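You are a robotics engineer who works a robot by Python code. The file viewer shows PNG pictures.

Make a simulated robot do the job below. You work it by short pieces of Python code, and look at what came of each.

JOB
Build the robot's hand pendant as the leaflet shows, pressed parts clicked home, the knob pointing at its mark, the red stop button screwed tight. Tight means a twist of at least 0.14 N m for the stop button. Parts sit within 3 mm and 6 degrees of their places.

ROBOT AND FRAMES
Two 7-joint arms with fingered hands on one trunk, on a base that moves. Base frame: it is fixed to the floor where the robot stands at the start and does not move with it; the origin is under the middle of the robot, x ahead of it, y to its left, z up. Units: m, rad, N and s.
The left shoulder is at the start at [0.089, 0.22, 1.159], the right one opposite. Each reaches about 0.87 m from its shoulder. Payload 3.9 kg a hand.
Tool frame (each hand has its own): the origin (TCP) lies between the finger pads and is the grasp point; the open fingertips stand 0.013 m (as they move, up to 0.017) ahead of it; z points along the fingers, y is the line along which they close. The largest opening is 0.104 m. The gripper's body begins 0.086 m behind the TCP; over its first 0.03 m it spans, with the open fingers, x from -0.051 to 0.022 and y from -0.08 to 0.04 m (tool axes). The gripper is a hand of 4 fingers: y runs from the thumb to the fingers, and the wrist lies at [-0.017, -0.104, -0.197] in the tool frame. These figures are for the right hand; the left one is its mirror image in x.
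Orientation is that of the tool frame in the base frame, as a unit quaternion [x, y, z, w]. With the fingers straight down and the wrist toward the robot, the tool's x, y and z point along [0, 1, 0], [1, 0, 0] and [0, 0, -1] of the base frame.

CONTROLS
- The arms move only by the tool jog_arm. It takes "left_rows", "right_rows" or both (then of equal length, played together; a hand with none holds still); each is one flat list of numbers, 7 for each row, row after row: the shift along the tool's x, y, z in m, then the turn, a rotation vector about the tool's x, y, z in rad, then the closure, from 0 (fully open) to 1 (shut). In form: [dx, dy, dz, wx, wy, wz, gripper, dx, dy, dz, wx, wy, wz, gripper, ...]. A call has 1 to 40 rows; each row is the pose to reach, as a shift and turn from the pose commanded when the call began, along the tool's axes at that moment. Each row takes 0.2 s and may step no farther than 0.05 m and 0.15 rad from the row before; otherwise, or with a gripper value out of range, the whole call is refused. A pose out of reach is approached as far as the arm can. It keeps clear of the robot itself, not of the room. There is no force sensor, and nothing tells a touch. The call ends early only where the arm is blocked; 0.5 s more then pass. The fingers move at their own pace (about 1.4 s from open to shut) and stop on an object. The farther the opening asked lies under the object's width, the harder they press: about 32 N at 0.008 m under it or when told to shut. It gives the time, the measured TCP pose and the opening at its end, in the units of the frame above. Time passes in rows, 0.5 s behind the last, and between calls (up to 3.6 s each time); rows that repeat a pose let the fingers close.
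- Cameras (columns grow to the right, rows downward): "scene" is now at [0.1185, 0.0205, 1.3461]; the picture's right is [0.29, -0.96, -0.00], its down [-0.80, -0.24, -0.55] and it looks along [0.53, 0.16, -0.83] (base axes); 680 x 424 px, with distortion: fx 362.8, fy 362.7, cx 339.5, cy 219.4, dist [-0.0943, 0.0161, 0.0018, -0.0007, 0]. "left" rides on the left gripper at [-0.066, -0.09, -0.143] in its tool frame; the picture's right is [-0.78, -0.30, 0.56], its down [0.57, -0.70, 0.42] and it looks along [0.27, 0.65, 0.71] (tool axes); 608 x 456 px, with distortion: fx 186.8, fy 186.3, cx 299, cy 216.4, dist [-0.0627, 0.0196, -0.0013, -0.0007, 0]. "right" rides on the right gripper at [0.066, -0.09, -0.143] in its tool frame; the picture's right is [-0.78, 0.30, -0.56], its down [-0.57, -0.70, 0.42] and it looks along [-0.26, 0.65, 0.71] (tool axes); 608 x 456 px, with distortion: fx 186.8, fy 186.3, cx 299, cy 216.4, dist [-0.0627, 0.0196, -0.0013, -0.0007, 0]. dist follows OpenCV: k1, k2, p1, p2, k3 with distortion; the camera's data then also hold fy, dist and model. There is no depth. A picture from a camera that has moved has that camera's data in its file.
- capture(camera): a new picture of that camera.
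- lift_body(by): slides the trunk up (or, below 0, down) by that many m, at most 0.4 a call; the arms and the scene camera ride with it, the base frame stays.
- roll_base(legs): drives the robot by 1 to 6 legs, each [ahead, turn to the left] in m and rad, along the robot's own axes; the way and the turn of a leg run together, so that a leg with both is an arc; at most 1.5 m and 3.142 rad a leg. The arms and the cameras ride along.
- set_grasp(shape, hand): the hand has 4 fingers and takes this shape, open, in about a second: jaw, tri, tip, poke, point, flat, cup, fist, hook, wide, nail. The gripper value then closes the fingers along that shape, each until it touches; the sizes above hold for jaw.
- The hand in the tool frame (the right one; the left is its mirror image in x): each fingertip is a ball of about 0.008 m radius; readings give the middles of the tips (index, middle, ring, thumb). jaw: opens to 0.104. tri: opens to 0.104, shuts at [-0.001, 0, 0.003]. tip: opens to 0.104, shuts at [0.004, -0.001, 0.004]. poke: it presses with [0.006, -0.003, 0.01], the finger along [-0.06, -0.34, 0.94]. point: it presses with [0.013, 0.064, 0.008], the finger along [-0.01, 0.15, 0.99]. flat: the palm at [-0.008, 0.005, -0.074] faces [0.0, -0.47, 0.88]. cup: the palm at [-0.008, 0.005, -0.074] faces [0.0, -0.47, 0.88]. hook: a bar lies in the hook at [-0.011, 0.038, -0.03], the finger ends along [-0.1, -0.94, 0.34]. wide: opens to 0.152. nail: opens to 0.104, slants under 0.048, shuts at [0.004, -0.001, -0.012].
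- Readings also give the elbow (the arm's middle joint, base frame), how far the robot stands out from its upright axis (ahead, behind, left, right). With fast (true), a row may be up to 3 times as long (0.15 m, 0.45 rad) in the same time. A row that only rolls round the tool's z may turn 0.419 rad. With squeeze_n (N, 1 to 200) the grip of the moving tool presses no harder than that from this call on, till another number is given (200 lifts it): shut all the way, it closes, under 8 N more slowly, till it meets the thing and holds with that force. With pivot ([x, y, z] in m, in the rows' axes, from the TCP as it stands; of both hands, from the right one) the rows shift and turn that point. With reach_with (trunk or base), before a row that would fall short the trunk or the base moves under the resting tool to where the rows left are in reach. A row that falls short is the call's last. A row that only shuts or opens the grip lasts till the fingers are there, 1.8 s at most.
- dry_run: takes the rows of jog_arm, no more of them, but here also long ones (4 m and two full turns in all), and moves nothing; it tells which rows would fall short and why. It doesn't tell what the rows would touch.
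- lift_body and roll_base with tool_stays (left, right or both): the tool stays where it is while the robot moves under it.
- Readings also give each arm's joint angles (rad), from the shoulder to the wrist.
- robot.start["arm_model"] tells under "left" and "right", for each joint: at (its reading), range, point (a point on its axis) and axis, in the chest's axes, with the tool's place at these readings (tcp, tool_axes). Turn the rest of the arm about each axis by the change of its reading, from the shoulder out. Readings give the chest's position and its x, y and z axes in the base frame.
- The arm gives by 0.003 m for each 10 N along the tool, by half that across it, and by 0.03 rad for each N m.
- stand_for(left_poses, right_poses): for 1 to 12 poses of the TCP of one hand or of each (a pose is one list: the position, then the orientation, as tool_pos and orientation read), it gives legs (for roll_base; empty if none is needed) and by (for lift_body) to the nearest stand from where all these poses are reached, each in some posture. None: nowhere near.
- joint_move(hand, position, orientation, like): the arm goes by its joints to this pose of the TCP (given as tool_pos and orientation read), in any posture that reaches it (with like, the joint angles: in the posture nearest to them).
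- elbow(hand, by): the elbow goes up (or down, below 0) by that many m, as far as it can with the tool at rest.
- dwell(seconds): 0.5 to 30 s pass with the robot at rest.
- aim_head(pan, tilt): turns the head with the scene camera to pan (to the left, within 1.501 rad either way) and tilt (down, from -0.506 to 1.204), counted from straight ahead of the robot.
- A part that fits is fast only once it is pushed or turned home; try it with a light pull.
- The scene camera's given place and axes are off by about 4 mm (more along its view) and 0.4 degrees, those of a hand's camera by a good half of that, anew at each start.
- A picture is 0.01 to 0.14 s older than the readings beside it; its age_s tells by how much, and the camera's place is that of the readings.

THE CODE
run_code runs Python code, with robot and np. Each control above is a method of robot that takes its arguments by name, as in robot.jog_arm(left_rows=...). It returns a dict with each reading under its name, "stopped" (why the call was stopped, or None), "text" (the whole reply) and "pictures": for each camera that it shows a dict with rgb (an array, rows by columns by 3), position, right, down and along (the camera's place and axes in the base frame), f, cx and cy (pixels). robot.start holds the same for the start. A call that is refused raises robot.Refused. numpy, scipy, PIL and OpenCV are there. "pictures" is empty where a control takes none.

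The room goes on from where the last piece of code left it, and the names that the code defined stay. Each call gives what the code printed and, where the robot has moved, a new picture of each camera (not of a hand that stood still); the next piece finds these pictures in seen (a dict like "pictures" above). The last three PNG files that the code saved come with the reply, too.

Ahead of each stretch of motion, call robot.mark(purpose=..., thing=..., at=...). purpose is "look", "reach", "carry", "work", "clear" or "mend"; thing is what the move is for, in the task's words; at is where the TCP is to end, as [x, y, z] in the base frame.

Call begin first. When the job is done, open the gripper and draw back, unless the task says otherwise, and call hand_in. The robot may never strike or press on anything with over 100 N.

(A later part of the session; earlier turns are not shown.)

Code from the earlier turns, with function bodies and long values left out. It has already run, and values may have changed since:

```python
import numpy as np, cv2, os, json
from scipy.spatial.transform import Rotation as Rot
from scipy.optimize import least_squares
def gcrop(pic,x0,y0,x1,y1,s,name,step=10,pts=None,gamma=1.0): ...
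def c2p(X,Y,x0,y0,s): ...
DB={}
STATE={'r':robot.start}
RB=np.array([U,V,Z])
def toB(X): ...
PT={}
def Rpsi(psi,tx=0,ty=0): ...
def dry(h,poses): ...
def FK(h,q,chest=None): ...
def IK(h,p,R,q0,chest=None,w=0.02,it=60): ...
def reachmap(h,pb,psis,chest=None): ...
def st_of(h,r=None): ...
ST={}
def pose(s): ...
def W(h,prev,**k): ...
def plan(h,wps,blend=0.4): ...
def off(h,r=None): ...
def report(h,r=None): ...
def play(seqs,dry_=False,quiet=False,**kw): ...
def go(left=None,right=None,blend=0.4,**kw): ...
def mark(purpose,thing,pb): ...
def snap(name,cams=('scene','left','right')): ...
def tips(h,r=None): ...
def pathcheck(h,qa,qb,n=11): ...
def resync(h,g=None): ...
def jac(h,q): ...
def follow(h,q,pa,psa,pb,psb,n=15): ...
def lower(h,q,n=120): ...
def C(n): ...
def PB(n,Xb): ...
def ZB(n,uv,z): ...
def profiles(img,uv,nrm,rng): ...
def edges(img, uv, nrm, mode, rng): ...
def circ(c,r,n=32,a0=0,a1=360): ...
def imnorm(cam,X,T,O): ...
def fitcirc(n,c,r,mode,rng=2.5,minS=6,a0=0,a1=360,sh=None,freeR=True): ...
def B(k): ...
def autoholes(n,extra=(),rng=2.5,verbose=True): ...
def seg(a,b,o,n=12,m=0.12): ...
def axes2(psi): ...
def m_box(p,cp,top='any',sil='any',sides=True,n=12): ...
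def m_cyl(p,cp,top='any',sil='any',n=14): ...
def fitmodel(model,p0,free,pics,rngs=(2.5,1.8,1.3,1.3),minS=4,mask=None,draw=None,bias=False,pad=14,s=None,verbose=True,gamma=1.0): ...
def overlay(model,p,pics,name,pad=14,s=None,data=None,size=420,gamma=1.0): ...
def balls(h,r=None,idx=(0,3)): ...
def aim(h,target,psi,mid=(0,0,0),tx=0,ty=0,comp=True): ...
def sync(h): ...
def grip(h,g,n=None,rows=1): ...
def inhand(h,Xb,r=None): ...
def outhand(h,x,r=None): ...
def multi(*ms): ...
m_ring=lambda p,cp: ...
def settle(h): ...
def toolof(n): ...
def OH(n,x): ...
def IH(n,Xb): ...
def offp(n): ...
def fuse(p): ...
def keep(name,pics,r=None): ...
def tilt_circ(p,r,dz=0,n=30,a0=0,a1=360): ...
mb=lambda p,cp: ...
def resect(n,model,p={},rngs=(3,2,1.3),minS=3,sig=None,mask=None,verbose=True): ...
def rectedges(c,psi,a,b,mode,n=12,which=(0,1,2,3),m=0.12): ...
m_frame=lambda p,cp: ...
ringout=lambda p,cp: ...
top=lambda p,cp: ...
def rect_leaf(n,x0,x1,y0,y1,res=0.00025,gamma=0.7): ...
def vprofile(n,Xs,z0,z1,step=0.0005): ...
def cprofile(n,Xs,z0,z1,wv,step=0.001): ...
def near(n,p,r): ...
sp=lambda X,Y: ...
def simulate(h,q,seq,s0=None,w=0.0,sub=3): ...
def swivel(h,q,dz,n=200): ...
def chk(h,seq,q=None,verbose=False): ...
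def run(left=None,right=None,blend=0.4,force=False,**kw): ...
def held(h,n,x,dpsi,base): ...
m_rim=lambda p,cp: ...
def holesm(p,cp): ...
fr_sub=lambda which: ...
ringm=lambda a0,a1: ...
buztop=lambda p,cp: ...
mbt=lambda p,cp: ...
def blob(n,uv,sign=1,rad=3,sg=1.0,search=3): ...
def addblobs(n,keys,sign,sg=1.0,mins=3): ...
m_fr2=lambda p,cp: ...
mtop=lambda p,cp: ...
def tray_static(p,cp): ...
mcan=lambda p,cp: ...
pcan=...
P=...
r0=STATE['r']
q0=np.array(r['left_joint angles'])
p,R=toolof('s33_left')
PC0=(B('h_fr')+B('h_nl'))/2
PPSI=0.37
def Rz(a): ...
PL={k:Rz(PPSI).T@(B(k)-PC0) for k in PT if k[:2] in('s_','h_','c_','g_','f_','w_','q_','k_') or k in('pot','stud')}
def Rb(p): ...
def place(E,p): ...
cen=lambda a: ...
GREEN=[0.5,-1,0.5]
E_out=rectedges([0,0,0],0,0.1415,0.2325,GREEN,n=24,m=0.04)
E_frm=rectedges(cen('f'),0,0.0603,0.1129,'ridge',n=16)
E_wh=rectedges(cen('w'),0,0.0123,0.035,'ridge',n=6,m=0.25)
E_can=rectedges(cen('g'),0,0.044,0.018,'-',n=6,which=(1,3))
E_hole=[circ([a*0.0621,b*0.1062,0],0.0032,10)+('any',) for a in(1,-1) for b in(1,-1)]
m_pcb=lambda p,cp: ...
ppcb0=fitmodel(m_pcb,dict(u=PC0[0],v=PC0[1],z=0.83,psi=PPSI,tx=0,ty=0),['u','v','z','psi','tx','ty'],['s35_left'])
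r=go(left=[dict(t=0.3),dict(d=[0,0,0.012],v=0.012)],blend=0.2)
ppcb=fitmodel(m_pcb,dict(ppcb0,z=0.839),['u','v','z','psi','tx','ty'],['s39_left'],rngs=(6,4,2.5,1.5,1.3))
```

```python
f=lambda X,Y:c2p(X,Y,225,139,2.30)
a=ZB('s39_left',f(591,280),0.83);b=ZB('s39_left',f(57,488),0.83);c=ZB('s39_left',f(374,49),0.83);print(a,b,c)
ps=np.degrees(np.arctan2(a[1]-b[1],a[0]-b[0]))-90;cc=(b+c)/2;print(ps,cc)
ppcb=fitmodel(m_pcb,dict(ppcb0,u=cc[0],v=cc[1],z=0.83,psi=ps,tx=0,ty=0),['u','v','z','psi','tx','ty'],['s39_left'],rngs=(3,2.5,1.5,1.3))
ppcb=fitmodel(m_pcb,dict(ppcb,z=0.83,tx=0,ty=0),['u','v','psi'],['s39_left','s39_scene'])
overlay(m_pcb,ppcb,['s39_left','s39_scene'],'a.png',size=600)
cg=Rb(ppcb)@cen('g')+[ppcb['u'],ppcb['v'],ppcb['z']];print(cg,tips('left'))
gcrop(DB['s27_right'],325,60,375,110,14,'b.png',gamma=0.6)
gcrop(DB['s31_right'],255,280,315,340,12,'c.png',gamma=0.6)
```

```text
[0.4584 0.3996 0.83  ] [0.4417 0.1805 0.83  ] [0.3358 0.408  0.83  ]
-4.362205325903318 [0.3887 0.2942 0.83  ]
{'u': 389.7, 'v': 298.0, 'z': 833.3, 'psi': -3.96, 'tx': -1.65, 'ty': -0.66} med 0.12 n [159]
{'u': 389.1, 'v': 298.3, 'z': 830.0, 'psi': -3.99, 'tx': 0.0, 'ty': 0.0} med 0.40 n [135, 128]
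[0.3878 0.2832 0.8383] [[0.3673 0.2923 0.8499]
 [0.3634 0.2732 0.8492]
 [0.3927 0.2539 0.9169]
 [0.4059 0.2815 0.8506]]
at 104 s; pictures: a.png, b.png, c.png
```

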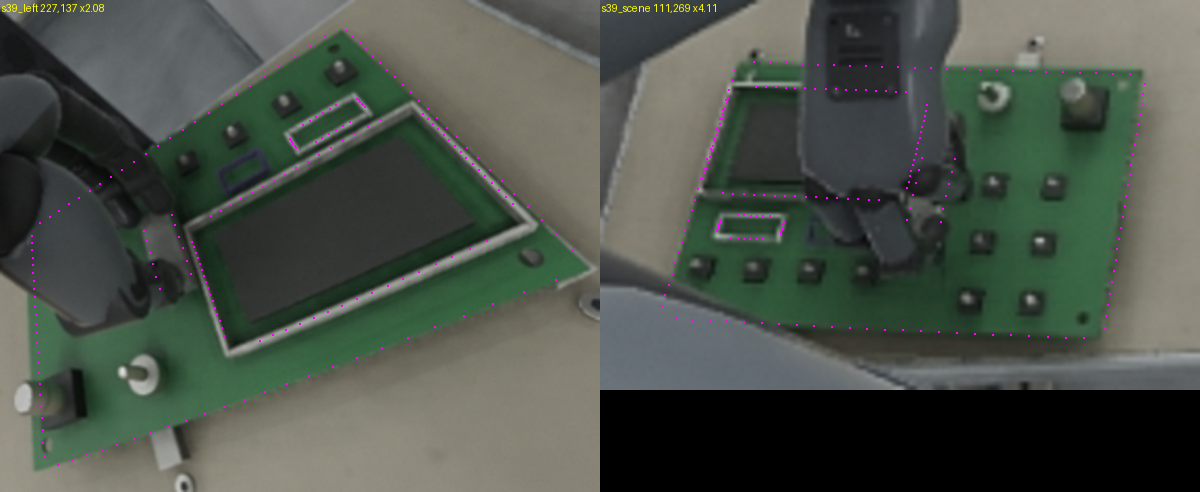

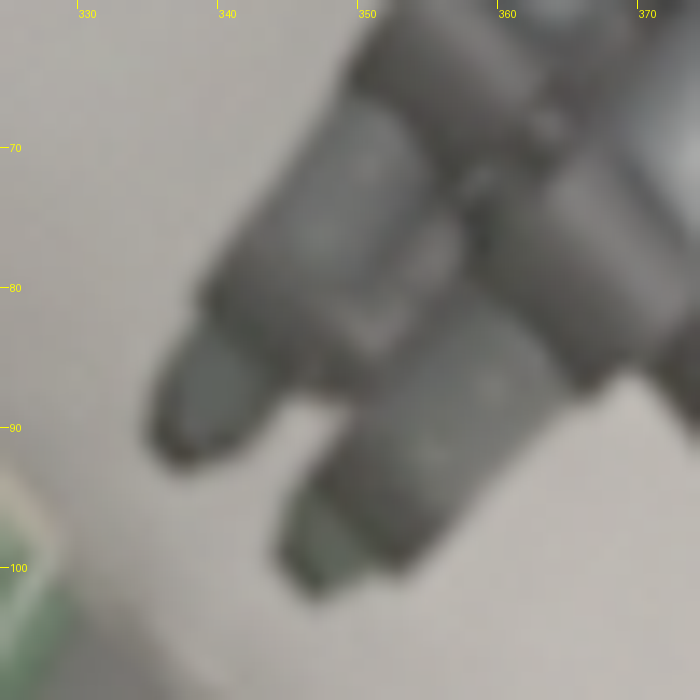

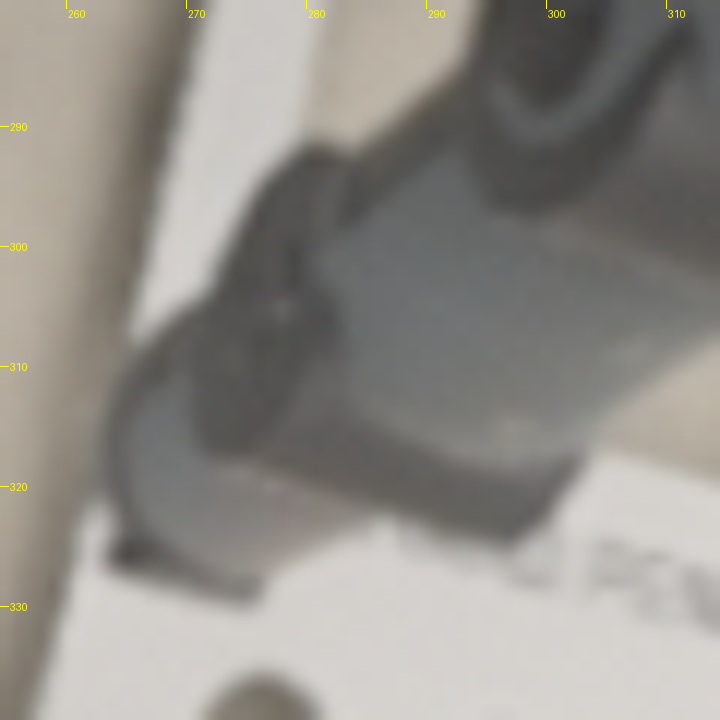

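```python
mark('mend','board',ST['left'][:3]+[0,0,0.015])
r=go(left=[dict(d=[0,0,0.015],g=0.5,t=0.5)],blend=0.2)
mark('look','white connector',ST['right'][:3])
r=robot.set_grasp(shape='nail',hand='right');STATE['r']=r;ST['right'][6]=0;print(np.array(r['right_fingertips'])*1e3)
r=grip('right',0.80);snap('s40')
ppcb=fitmodel(m_pcb,dict(ppcb,z=0.83,tx=0,ty=0),['u','v','z','psi','tx','ty'],['s40_left'],rngs=(5,3,2.5,1.5,1.3))
overlay(m_pcb,ppcb,['s40_left','s40_scene'],'a.png',size=500)
overlay(balls('right'),{},['s40_right','s40_scene'],'b.png',pad=28,gamma=0.55,size=650)
```

```text
left t 105.2 tcp [0.3893 0.2845 0.8689] psi -179.4 off mm [2.5 1.1 2.4] deg [0.38 0.26 0.22] gap 0.049 stopped None
[[ 12.3  56.6   3.6]
 [-10.7  -2.6 -44.9]
 [-30.1  -7.4 -54.6]
 [ -0.5 -60.4   1.7]]
right t 108.4 tcp [ 0.3497 -0.291   0.9272] psi 79.8 off mm [-0.3 -1.   2.2] deg [ 0.3  -0.2  -0.15] gap 0.0201 stopped None
[[  9.3  15.8 -11.2]
 [-10.5  -3.6 -46.3]
 [-30.1  -7.4 -54.6]
 [  1.  -19.2 -13.7]]
{'u': 393.4, 'v': 295.2, 'z': 831.0, 'psi': -0.69, 'tx': -0.05, 'ty': -1.07} med 0.11 n [95]
at 108 s; pictures: scene, right, left, a.png, b.png
```

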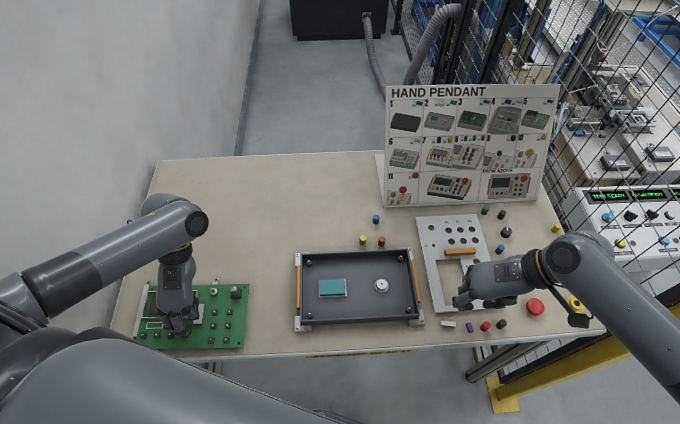

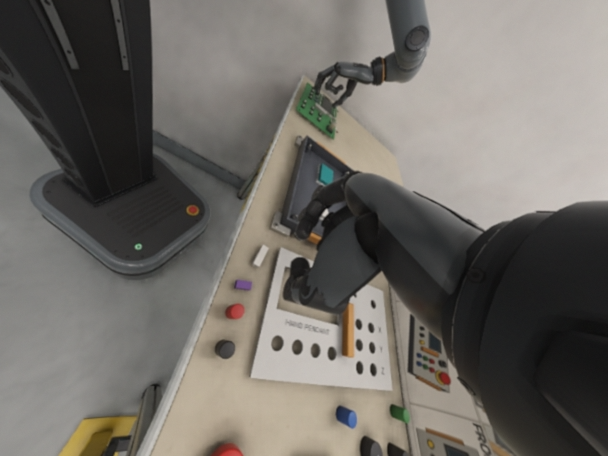

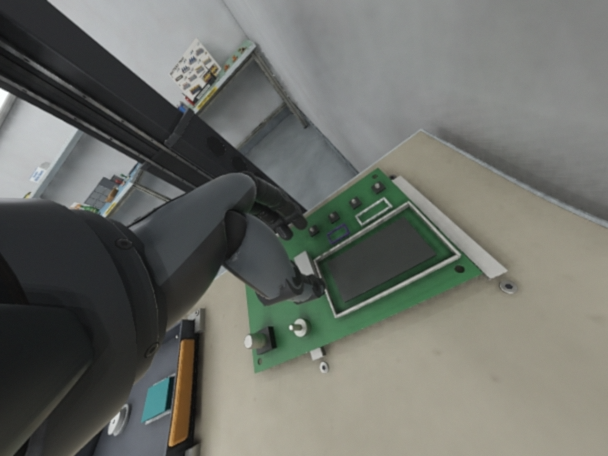

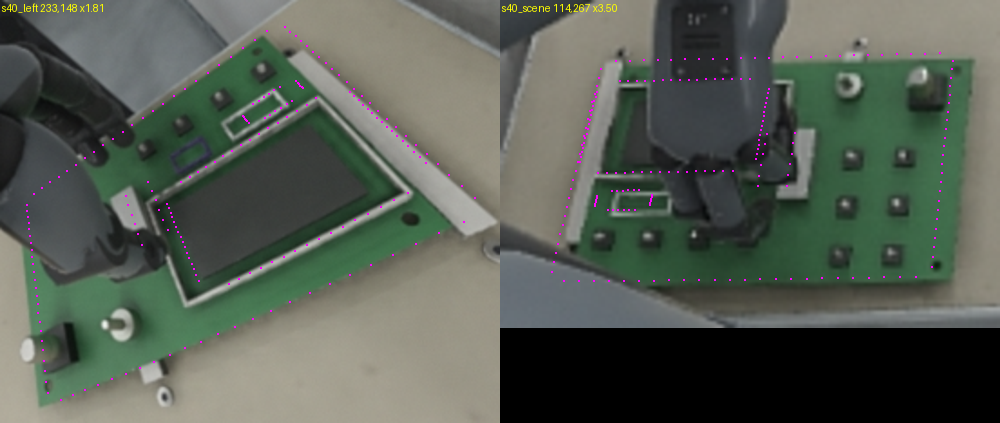

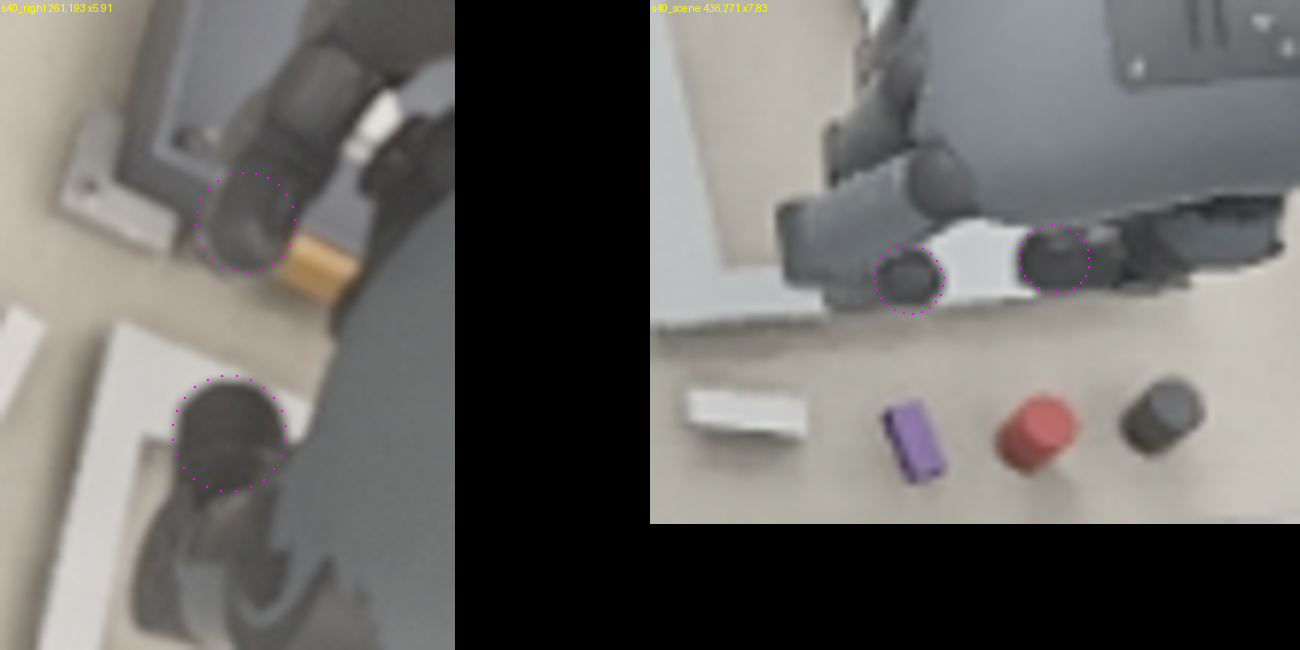

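```python
f=lambda X,Y:c2p(X,Y,233,148,1.81);g=lambda X,Y:c2p(X-500,Y,114,267,3.5)
def pnp(obs,p0,local,free=('u','v','z','psi','tx','ty')):
    def res(x):
        p=dict(p0)
        for k,y in zip(free,x):p[k]=p0[k]+y*(1 if k in('psi','tx','ty') else 1e-3)
        R=Rb(p);c=np.array([p['u'],p['v'],p['z']])
        return np.concatenate([PB(n,R@local[k]+c)[0]-uv for n,k,uv in obs]),p
    s=least_squares(lambda x:res(x)[0],np.zeros(len(free)),loss='soft_l1');r_,p=res(s.x);print({k:round(float(v),4) for k,v in p.items()},np.abs(r_).max());return p
PL['h_fl']=np.array([0.0621,0.1062,0])
obs=[('s40_left','h_fl',f(411,218)),('s40_left','h_fr',f(48,387)),('s40_left','h_nl',f(258,50)),('s40_left','s_r4',f(262,67)),('s40_left','stud',f(27,350)),('s40_left','pot',f(104,325)),('s40_scene','h_nr',g(936,265)),('s40_scene','h_fr',g(957,70)),('s40_scene','s_f3',g(889,253))]
ppcb=pnp(obs,dict(u=0.388,v=0.28,z=0.827,psi=0,tx=-3,ty=0),PL)
ppcb=fitmodel(m_pcb,ppcb,['u','v','z','psi','tx','ty'],['s40_left','s40_scene'],rngs=(2,1.5,1.3))
overlay(m_pcb,ppcb,['s40_left','s40_scene'],'a.png',size=700)
```

```text
{'u': 0.3926, 'v': 0.283, 'z': 0.83, 'psi': -0.927, 'tx': 0.6839, 'ty': -1.291} 0.9250947807123282
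{'u': 392.7, 'v': 282.7, 'z': 828.8, 'psi': -0.65, 'tx': 0.35, 'ty': 0.02} med 0.30 n [167, 148]
at 108 s; pictures: a.png
```

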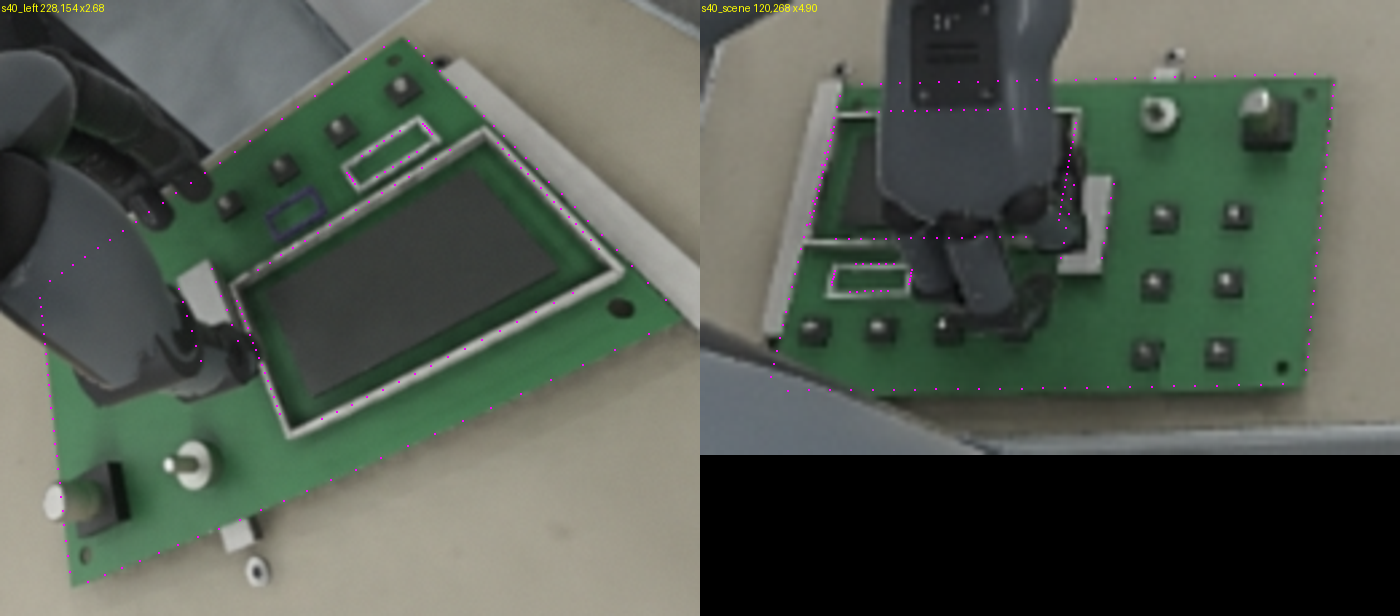

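```python
ppcb=fitmodel(m_pcb,dict(ppcb,z=0.8297,tx=0,ty=0),['u','v','psi'],['s40_left','s40_scene'],rngs=(2,1.5,1.3))
def pcbpt(p,k):return Rb(p)@(PL[k] if isinstance(k,str) else np.array(k))+[p['u'],p['v'],p['z']]
stud=pcbpt(ppcb,'stud');com=pcbpt(ppcb,[0.005,0.003,0]);head=np.degrees(np.arctan2(stud[1]-com[1],stud[0]-com[0]));print(stud,head)
MIDS=np.array([-0.0033,-0.001,0.0033]);psS=head+19
tgs=aim('left',[stud[0],stud[1],0.8495],psS,MIDS,tx=-14,ty=-5,comp=False)-[0.001,0.001,0.0025]
mark('mend','board',tgs+[0,0,0.035])
r=robot.set_grasp(shape='tip',hand='left');STATE['r']=r;ST['left'][6]=0
w=[dict(z=0.895,v=0.1),dict(p=tgs+[0,0,0.05],psi=psS,tx=-14,ty=-5,g=0.70),dict(p=tgs+[0,0,0.032],v=0.08)]
chk('left',plan('left',w),verbose=True)
r=run(left=w);print(toB(r['left_elbow']),r['left_joint angles'])
r0=STATE['r'];q0=np.array(r0['left_joint angles']);P,R,_,_=FK('left',q0)
for dn in(0,0.1,0.16):
    q=q0.copy();STATE['r']=dict(r0)
    for t in np.linspace(0,1,6):
        STATE['r']['chest position']=list(np.array(r0['chest position'])-[0,0,dn*t]);q=IK('left',P,R,q,w=0,it=4)[0]
    chk('left',plan('left',[dict(p=tgs),dict(z=0.90),dict(p=[0.50,0.0,0.905]),dict(p=[0.49,-0.165,0.90]),dict(z=0.86)]),q,True)
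STATE['r']=r0
snap('s41')
```

```text
{'u': 392.9, 'v': 282.7, 'z': 829.7, 'psi': -0.58, 'tx': 0.0, 'ty': 0.0} med 0.30 n [165, 143]
[0.4385 0.1923 0.858 ] -66.45634246877778
left {'wall': 0.012, 'fence': 0.794, 'elbow_bench': 0.131, 'j6': -1.753, 'lim': 0.255} end q [-0.65  0.4   0.16  2.    1.25 -0.82 -0.96] elbow [0.03 0.34 1.17]
Traceback (most recent call last):
  File "code77", line 11, in <module>
    r=run(left=w);print(toB(r['left_elbow']),r['left_joint angles'])
  File "code54", line 22, in run
    if not force and(m['wall']<0.015 or m['fence']<0.012 or m['elbow_bench']<0.0):raise RuntimeError((h,m))
                                                                                  ^^^^^^^^^^^^^^^^^^^^^^^^^
RuntimeError: ('left', {'wall': 0.012, 'fence': 0.794, 'elbow_bench': 0.131, 'j6': -1.753, 'lim': 0.255})
at 109 s; pictures: scene, left
```

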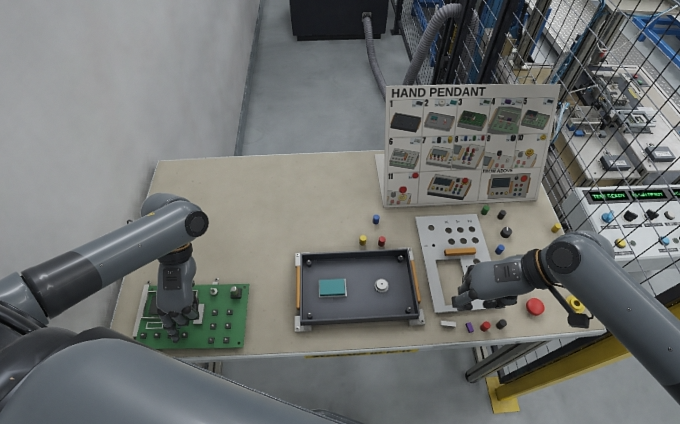

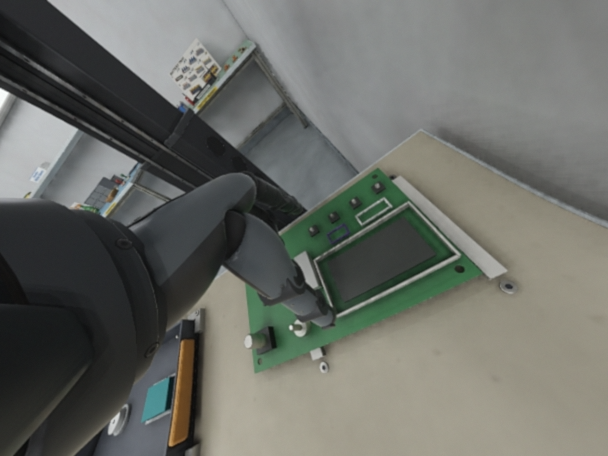

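```python
w=[dict(p=[0.39,0.275,0.885],psi=-160,g=0.4),dict(p=tgs+[0,0,0.05],psi=psS,tx=-14,ty=-5,g=0.70),dict(p=tgs+[0,0,0.032],v=0.08)]
chk('left',plan('left',w),verbose=True)
r=run(left=w);print(toB(r['left_elbow']),r['left_joint angles'])
r0=STATE['r'];q0=np.array(r0['left_joint angles']);P,R,_,_=FK('left',q0)
for dn in(0,0.1,0.16):
    q=q0.copy();STATE['r']=dict(r0)
    for t in np.linspace(0,1,6):
        STATE['r']['chest position']=list(np.array(r0['chest position'])-[0,0,dn*t]);q=IK('left',P,R,q,w=0,it=4)[0]
    chk('left',plan('left',[dict(p=tgs),dict(z=0.90),dict(p=[0.50,0.0,0.905]),dict(p=[0.49,-0.165,0.90]),dict(z=0.86)]),q,True)
STATE['r']=r0
snap('s41')
```

```text
left {'wall': 0.016, 'fence': 0.794, 'elbow_bench': 0.131, 'j6': -1.714, 'lim': 0.293} end q [-0.65  0.39  0.17  2.    1.25 -0.82 -0.97] elbow [0.03 0.34 1.17]
left t 116.0 tcp [0.4414 0.1948 0.8847] psi -48.7 off mm [1.1 1.2 2.5] deg [ 0.45  0.27 -0.12] gap 0.0326 stopped None
[0.0353 0.3375 1.1655] [-0.646, 0.398, 0.168, 2.011, 1.232, -0.827, -0.946]
left {'wall': 0.095, 'fence': 0.435, 'elbow_bench': 0.108, 'j6': -0.834, 'lim': 0.208} end q [-0.14 -0.19 -0.31  1.55  0.15 -0.64 -0.37] elbow [0.12 0.13 1.1 ]
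left {'wall': 0.076, 'fence': 0.435, 'elbow_bench': 0.088, 'j6': -1.01, 'lim': 0.158} end q [-0.12 -0.01 -0.47  1.85  0.06 -0.87 -0.06] elbow [0.13 0.17 1.  ]
left {'wall': 0.064, 'fence': 0.435, 'elbow_bench': 0.051, 'j6': -1.124, 'lim': 0.022} end q [-0.03  0.15 -0.55  2.01  0.08 -1.    0.16] elbow [0.17 0.2  0.94]
at 116 s; pictures: scene, left
```

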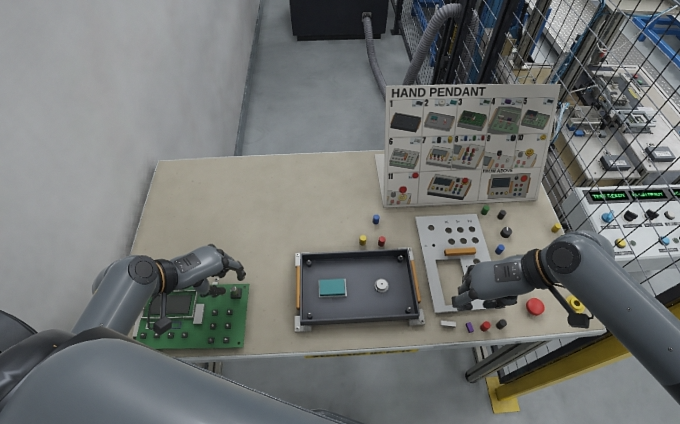

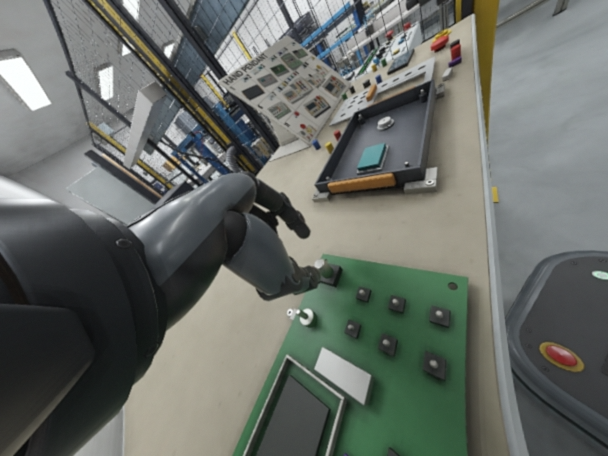

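```python
E_can4=rectedges(cen('g'),0,0.044,0.018,'-',n=8)
E_out3=rectedges([0,0,0],0,0.1415,0.2325,GREEN,n=24,m=0.04)
m_pcb2=lambda p,cp:place(E_out3+E_frm+E_can4+E_hole,p)
p41=fitmodel(m_pcb2,ppcb,['u','v','z','psi','tx','ty'],['s41_left'],rngs=(3,2,1.5,1.3))
p41f=fitmodel(m_pcb2,ppcb,['u','v','psi'],['s41_left','s41_scene'],rngs=(3,2,1.5,1.3))
stud=pcbpt(p41,'stud');print(stud,pcbpt(p41f,'stud'))
mstud=lambda p,cp:m_cyl(dict(u=p['u'],v=p['v'],z=p['z'],r=p['r'],h=0.021),cp)
overlay(mstud,dict(u=stud[0],v=stud[1],z=stud[2],r=0.006),['s41_left','s41_scene'],'a.png',pad=14,size=450,gamma=0.7)
overlay(m_pcb2,p41,['s41_left'],'b.png',size=700)
print(tips('left')[[0,3]],np.array(STATE['r']['left_fingertips'])*1e3)
```

```text
{'u': 391.4, 'v': 282.1, 'z': 829.4, 'psi': -0.94, 'tx': 0.7, 'ty': 0.58} med 0.18 n [128]
{'u': 391.1, 'v': 282.6, 'z': 829.7, 'psi': -0.82, 'tx': 0.0, 'ty': 0.0} med 0.30 n [128, 174]
[0.4368 0.1911 0.8562] [0.4364 0.1921 0.858 ]
[[0.4493 0.1722 0.8869]
 [0.4254 0.2116 0.8756]] [[ -9.1  21.9   3.8]
 [ 10.6  -4.3 -46.5]
 [ 30.1  -7.1 -53.8]
 [ -0.2 -24.7   3.5]]
at 116 s; pictures: a.png, b.png
```

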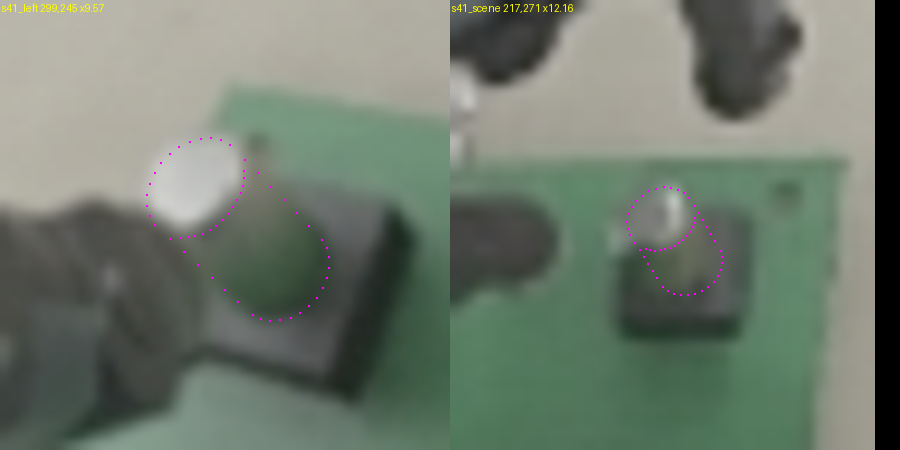

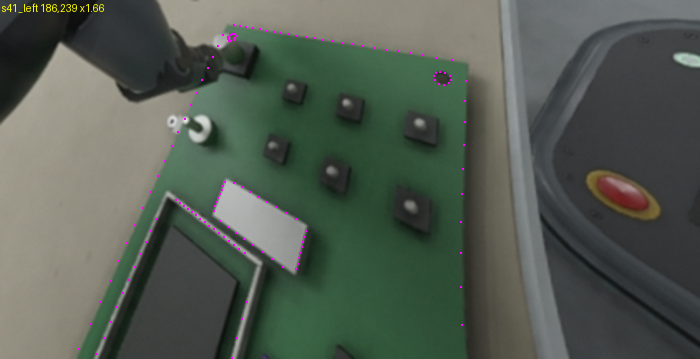

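```python
d=np.array([-0.0015,-0.0007,0.8488-0.8812])
mark('mend','board',ST['left'][:3]+d)
r=run(left=[dict(d=[d[0],d[1],d[2]*0.4],g=0.76,v=0.05),dict(d=[0,0,d[2]*0.6],v=0.04)],blend=0.2);print(tips('left')[[0,3]]);snap('s42',('left','scene'))
pS=dict(u=0.4368,v=0.1915,z=0.8568,r=0.006)
overlay(multi((mstud,pS),(balls('left'),{})),{},['s42_left','s42_scene'],'a.png',pad=10,size=450,gamma=0.6)
```

```text
left t 117.4 tcp [0.4392 0.194  0.852 ] psi -48.7 off mm [0.3 1.2 2.2] deg [ 0.45  0.27 -0.12] gap 0.0241 stopped None
[[0.4461 0.1732 0.8538]
 [0.4254 0.2087 0.8437]]
at 117 s; pictures: scene, left, a.png
```

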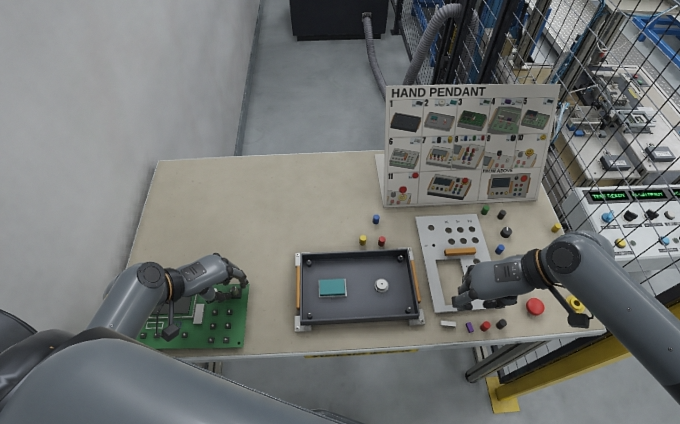

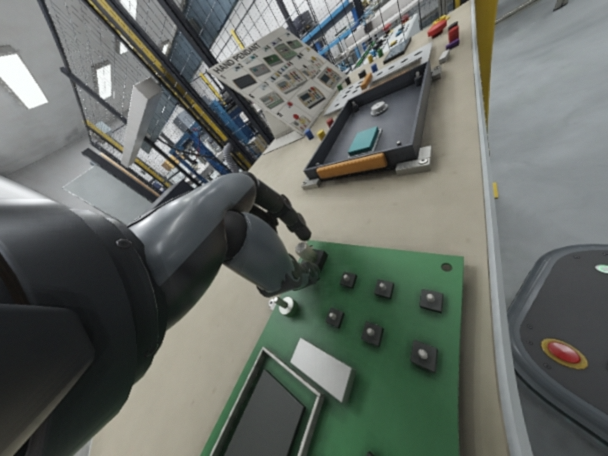

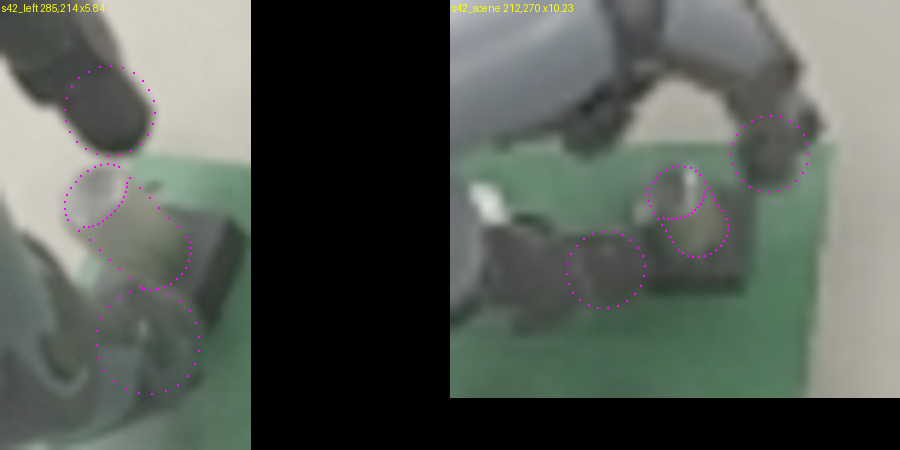

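```python
r=grip('left',1.0,30,rows=8);print(tips('left')[[0,3]]);snap('s43',('left','scene'))
p43=fitmodel(m_pcb2,p41,['u','v','z','psi','tx','ty'],['s43_left'],rngs=(5,3,2,1.5,1.3));print(pcbpt(p43,'stud'))
p42=fitmodel(m_pcb2,p41,['u','v','z','psi','tx','ty'],['s42_left'],rngs=(5,3,2,1.5,1.3))
overlay(multi((mstud,pS),(balls('left'),{})),{},['s43_left','s43_scene'],'a.png',pad=10,size=450,gamma=0.6)
```

```text
left t 119.7 tcp [0.4394 0.1928 0.8523] psi -48.6 off mm [ 0.6 -0.1  2.5] deg [0.46 0.17 0.05] gap 0.0064 stopped None
[[ -7.9  11.4   3.4]
 [ 11.6  -2.8 -54.4]
 [ 29.4  -6.2 -63.5]
 [  4.5  -8.7   1.9]]
[[0.4413 0.1786 0.8523]
 [0.4373 0.2015 0.8481]]
{'u': 393.2, 'v': 278.6, 'z': 828.9, 'psi': 0.43, 'tx': -0.89, 'ty': 0.54} med 0.19 n [122]
[0.4407 0.1895 0.8582]
{'u': 391.6, 'v': 283.2, 'z': 829.4, 'psi': -0.83, 'tx': 0.76, 'ty': 0.56} med 0.13 n [123]
at 120 s; pictures: scene, left, a.png
```

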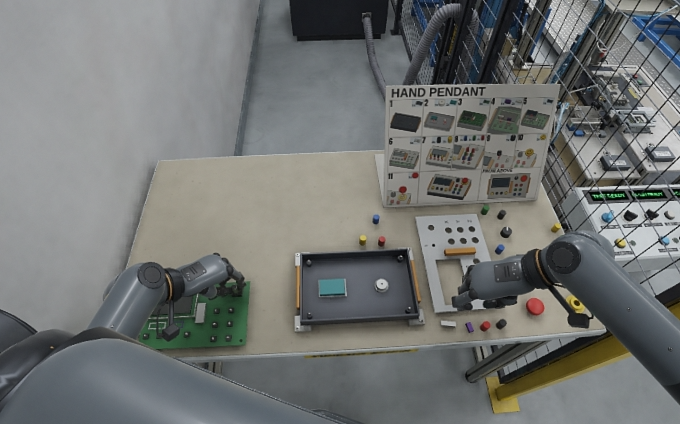

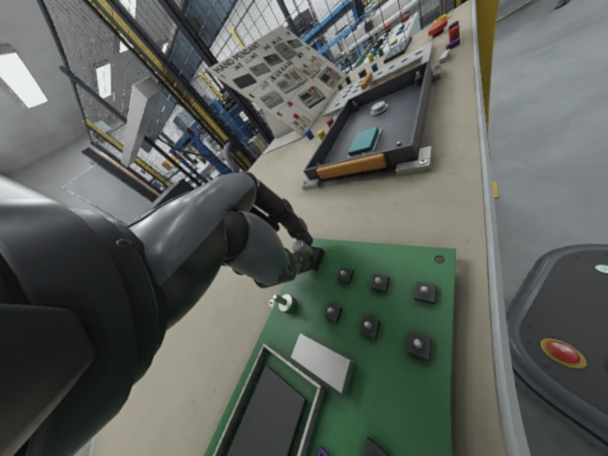

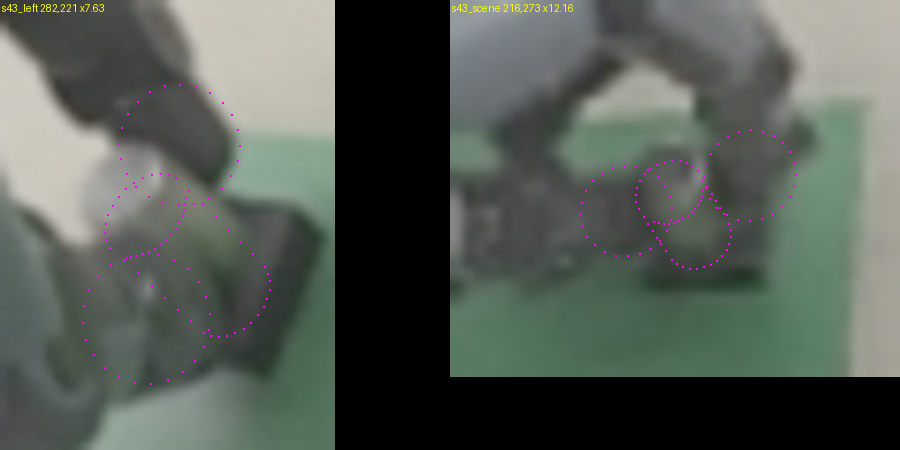

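```python
mark('carry','board',ST['left'][:3]+[0,0,0.015])
r=go(left=[dict(d=[0,0,0.015],v=0.012),dict(t=0.4)],blend=0.2);print(np.array(r['left_fingertips'])*1e3,tips('left')[[0,3]]);snap('s44')
for z0,tx0 in((0.844,-0.9),(0.836,-5)):
    p44=fitmodel(m_pcb2,dict(p43,z=z0,tx=tx0),['u','v','z','psi','tx','ty'],['s44_left'],rngs=(6,4,3,2,1.5,1.3));print(pcbpt(p44,'stud'))
overlay(m_pcb2,p44,['s44_left','s44_scene','s44_right'],'a.png',size=520)
```

```text
left t 121.9 tcp [0.4404 0.1953 0.8663] psi -48.7 off mm [1.6 2.4 1.5] deg [ 0.25  0.01 -0.04] gap 0.0057 stopped None
[[ -8.8  11.2   4.1]
 [ 11.3  -1.9 -57.1]
 [ 30.1  -3.9 -63.6]
 [  2.3  -9.9   2. ]] [[0.4416 0.1805 0.8657]
 [0.4358 0.2034 0.8618]]
{'u': 394.9, 'v': 279.2, 'z': 834.8, 'psi': -0.97, 'tx': -5.96, 'ty': 0.5} med 0.20 n [128]
[0.4403 0.192  0.872 ]
{'u': 394.9, 'v': 279.2, 'z': 834.8, 'psi': -0.97, 'tx': -5.96, 'ty': 0.51} med 0.20 n [128]
[0.4402 0.192  0.872 ]
at 122 s; pictures: scene, left, a.png
```

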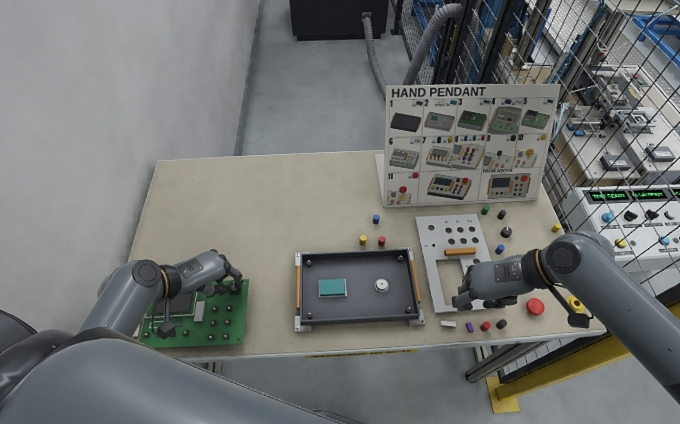

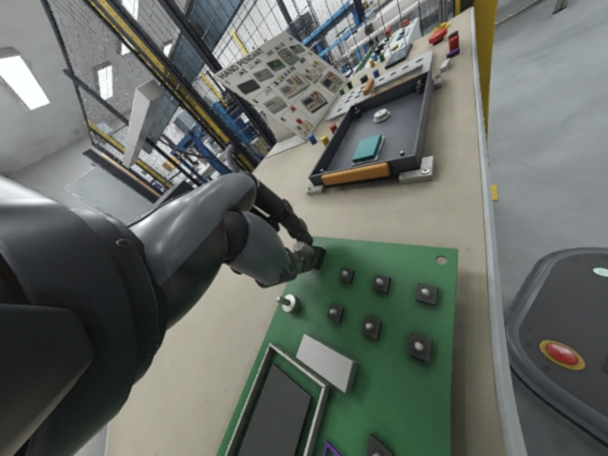

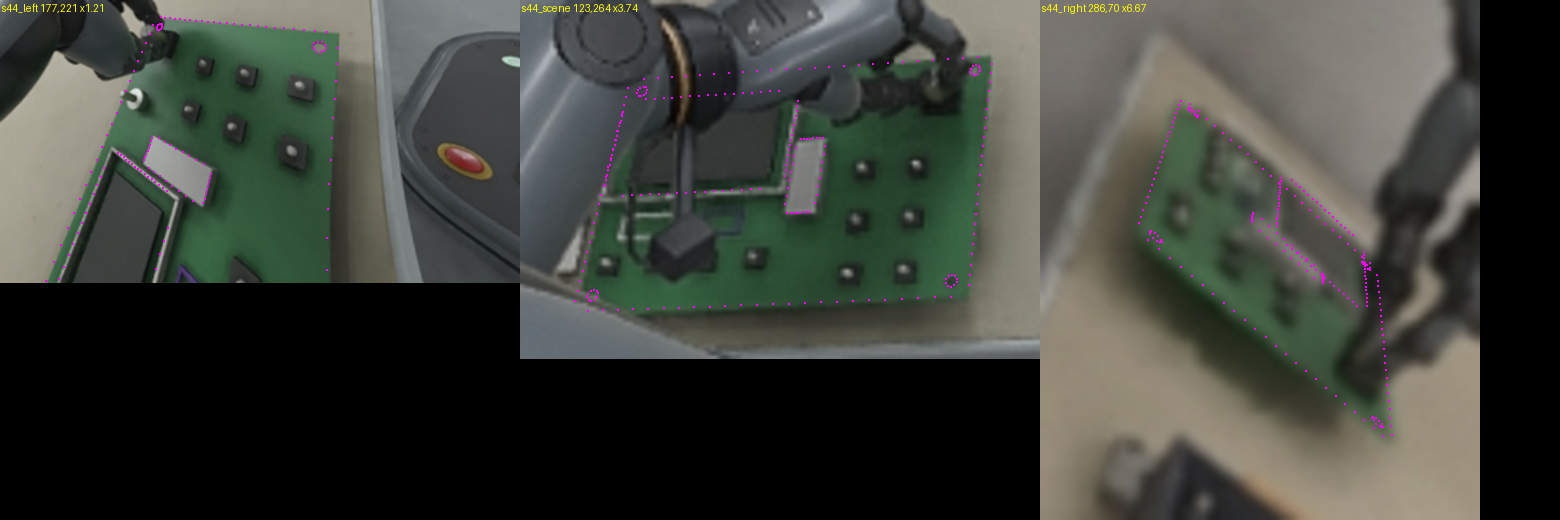

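```python
def dec(R,ref):
    Rl=Rpsi(0).T@R
    a,b,c=Rot.from_matrix(Rl).as_euler('ZXY',degrees=True)
    ps=-a;ps=ref+((ps-ref+180)%360-180);return ps,b,c
def rotabout(h,piv,rv_deg,d=(0,0,0),s=None):
    s=ST[h] if s is None else s
    Q=Rot.from_rotvec(np.radians(rv_deg)).as_matrix();R=RB.T@Q@RB@pose(s)[1]
    ps,tx,ty=dec(R,s[3]);assert np.allclose(Rpsi(ps,tx,ty),R,atol=1e-6)
    return dict(p=np.array(piv)+Q@(s[:3]-piv)+np.array(d),psi=ps,tx=tx,ty=ty)
piv=tips('left')[[0,3]].mean(0)-off('left')[0]
w=rotabout('left',piv,[9,3,0]);print(w)
mark('carry','board',w['p'])
r=run(left=[dict(w,t=1.0),dict(t=0.4)],blend=0.2);print(np.array(r['left_fingertips'])*1e3,tips('left')[[0,3]]);snap('s45')
for z0,tx0 in((0.8348,-6),(0.84,-3),(0.844,0)):
    p45=fitmodel(m_pcb2,dict(p44,z=z0,tx=tx0),['u','v','z','psi','tx','ty'],['s45_left'],rngs=(6,4,3,2,1.5,1.3));print(pcbpt(p45,'stud'),[round(pcbpt(p45,k)[2],4) for k in('c_nl','c_fl','c_nr','c_fr')])
overlay(m_pcb2,p45,['s45_left','s45_scene','s45_right'],'a.png',size=500)
```

```text
{'p': array([0.439 , 0.1924, 0.8651]), 'psi': np.float64(-48.10887077163936), 'tx': np.float64(-5.315394479675691), 'ty': np.float64(-1.1229858583042764)}
left t 123.6 tcp [0.4405 0.1923 0.8683] psi -48.3 off mm [ 1.6 -0.1  3.2] deg [ 0.3   0.05 -0.09] gap 0.0062 stopped None
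[[ -7.8  10.8   3.1]
 [ 11.3  -1.9 -57.1]
 [ 30.1  -3.9 -63.6]
 [  0.4 -11.1   2.5]] [[0.442  0.1789 0.8663]
 [0.4336 0.2006 0.8648]]
{'u': 394.4, 'v': 279.2, 'z': 828.5, 'psi': -3.31, 'tx': -13.0, 'ty': 8.52} med 0.18 n [28]
[0.441  0.1948 0.8705] [np.float64(0.8108), np.float64(0.7922), np.float64(0.8648), np.float64(0.8461)]
{'u': 396.2, 'v': 280.3, 'z': 831.5, 'psi': -3.53, 'tx': -11.44, 'ty': 10.42} med 0.31 n [32]
[0.4433 0.1944 0.8697] [np.float64(0.819), np.float64(0.7956), np.float64(0.8673), np.float64(0.8439)]
{'u': 397.4, 'v': 281.1, 'z': 836.3, 'psi': -4.4, 'tx': -9.89, 'ty': 12.08} med 0.18 n [26]
[0.4436 0.1934 0.8713] [np.float64(0.8284), np.float64(0.8011), np.float64(0.8715), np.float64(0.8443)]
at 124 s; pictures: scene, left, a.png
```

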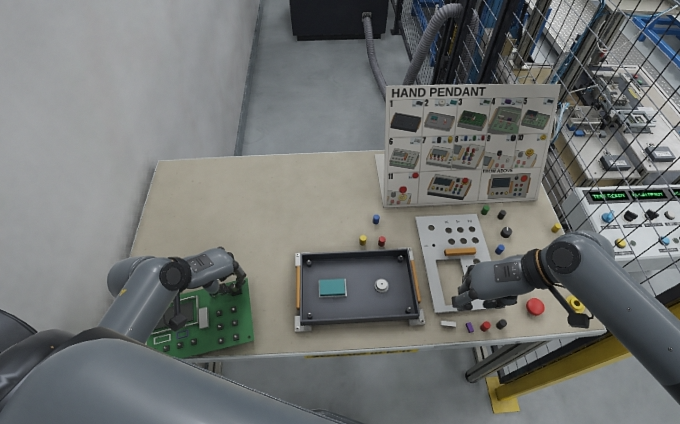

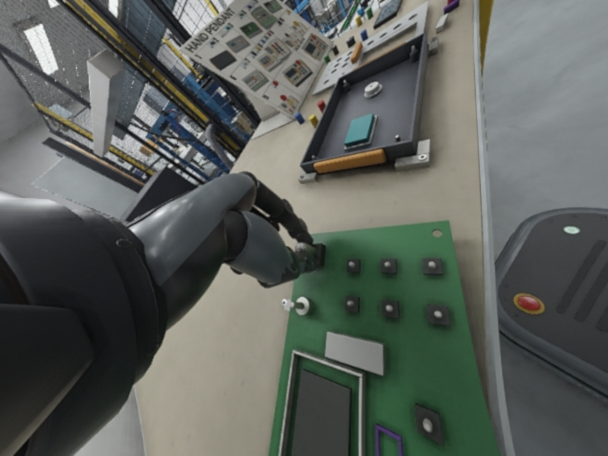

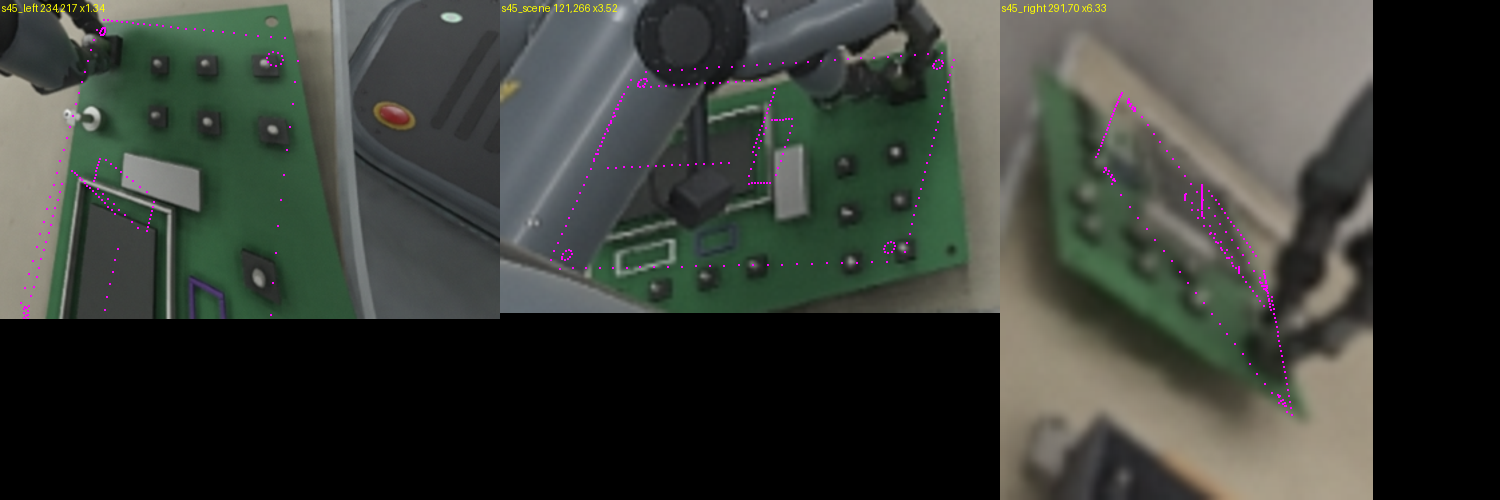

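```python
f=lambda X,Y:c2p(X,Y,234,217,1.34);g=lambda X,Y:c2p(X-500,Y,121,266,3.52)
obs=[('s45_left','h_nr',f(271,21)),('s45_left','s_f3',f(264,63)),('s45_left','s_f2',f(205,63)),('s45_left','s_f1',f(158,64)),('s45_left','s_n1',f(156,116)),('s45_left','s_n2',f(207,122)),('s45_left','s_n3',f(273,130)),('s45_left','s_r1',f(259,277)),('s45_left','pot',f(69,117)),('s45_scene','h_nr',g(951,250)),('s45_scene','s_f3',g(903,247)),('s45_scene','s_r3',g(658,288)),('s45_scene','s_r2',g(708,277))]
p45=pnp(obs,dict(p44,psi=8),PL)
p45=fitmodel(m_pcb2,p45,['u','v','z','psi','tx','ty'],['s45_left','s45_scene'],rngs=(2,1.5,1.3));print(pcbpt(p45,'stud'),[np.round(pcbpt(p45,k),4) for k in('c_nl','c_fl','c_nr','c_fr')])
overlay(m_pcb2,p45,['s45_left','s45_scene','s45_right'],'a.png',size=500)
```

```text
{'u': 0.3776, 'v': 0.2677, 'z': 0.837, 'psi': 10.5673, 'tx': -5.7606, 'ty': -5.0678} 4.502396041973441
{'u': 377.2, 'v': 267.7, 'z': 835.1, 'psi': 10.14, 'tx': -5.45, 'ty': -1.13} med 0.32 n [123, 131]
[0.4383 0.1905 0.8722] [array([0.287 , 0.3692, 0.8235]), array([0.426 , 0.3936, 0.824 ]), array([0.328 , 0.1411, 0.846 ]), array([0.4667, 0.166 , 0.8466])]
at 124 s; pictures: a.png
```

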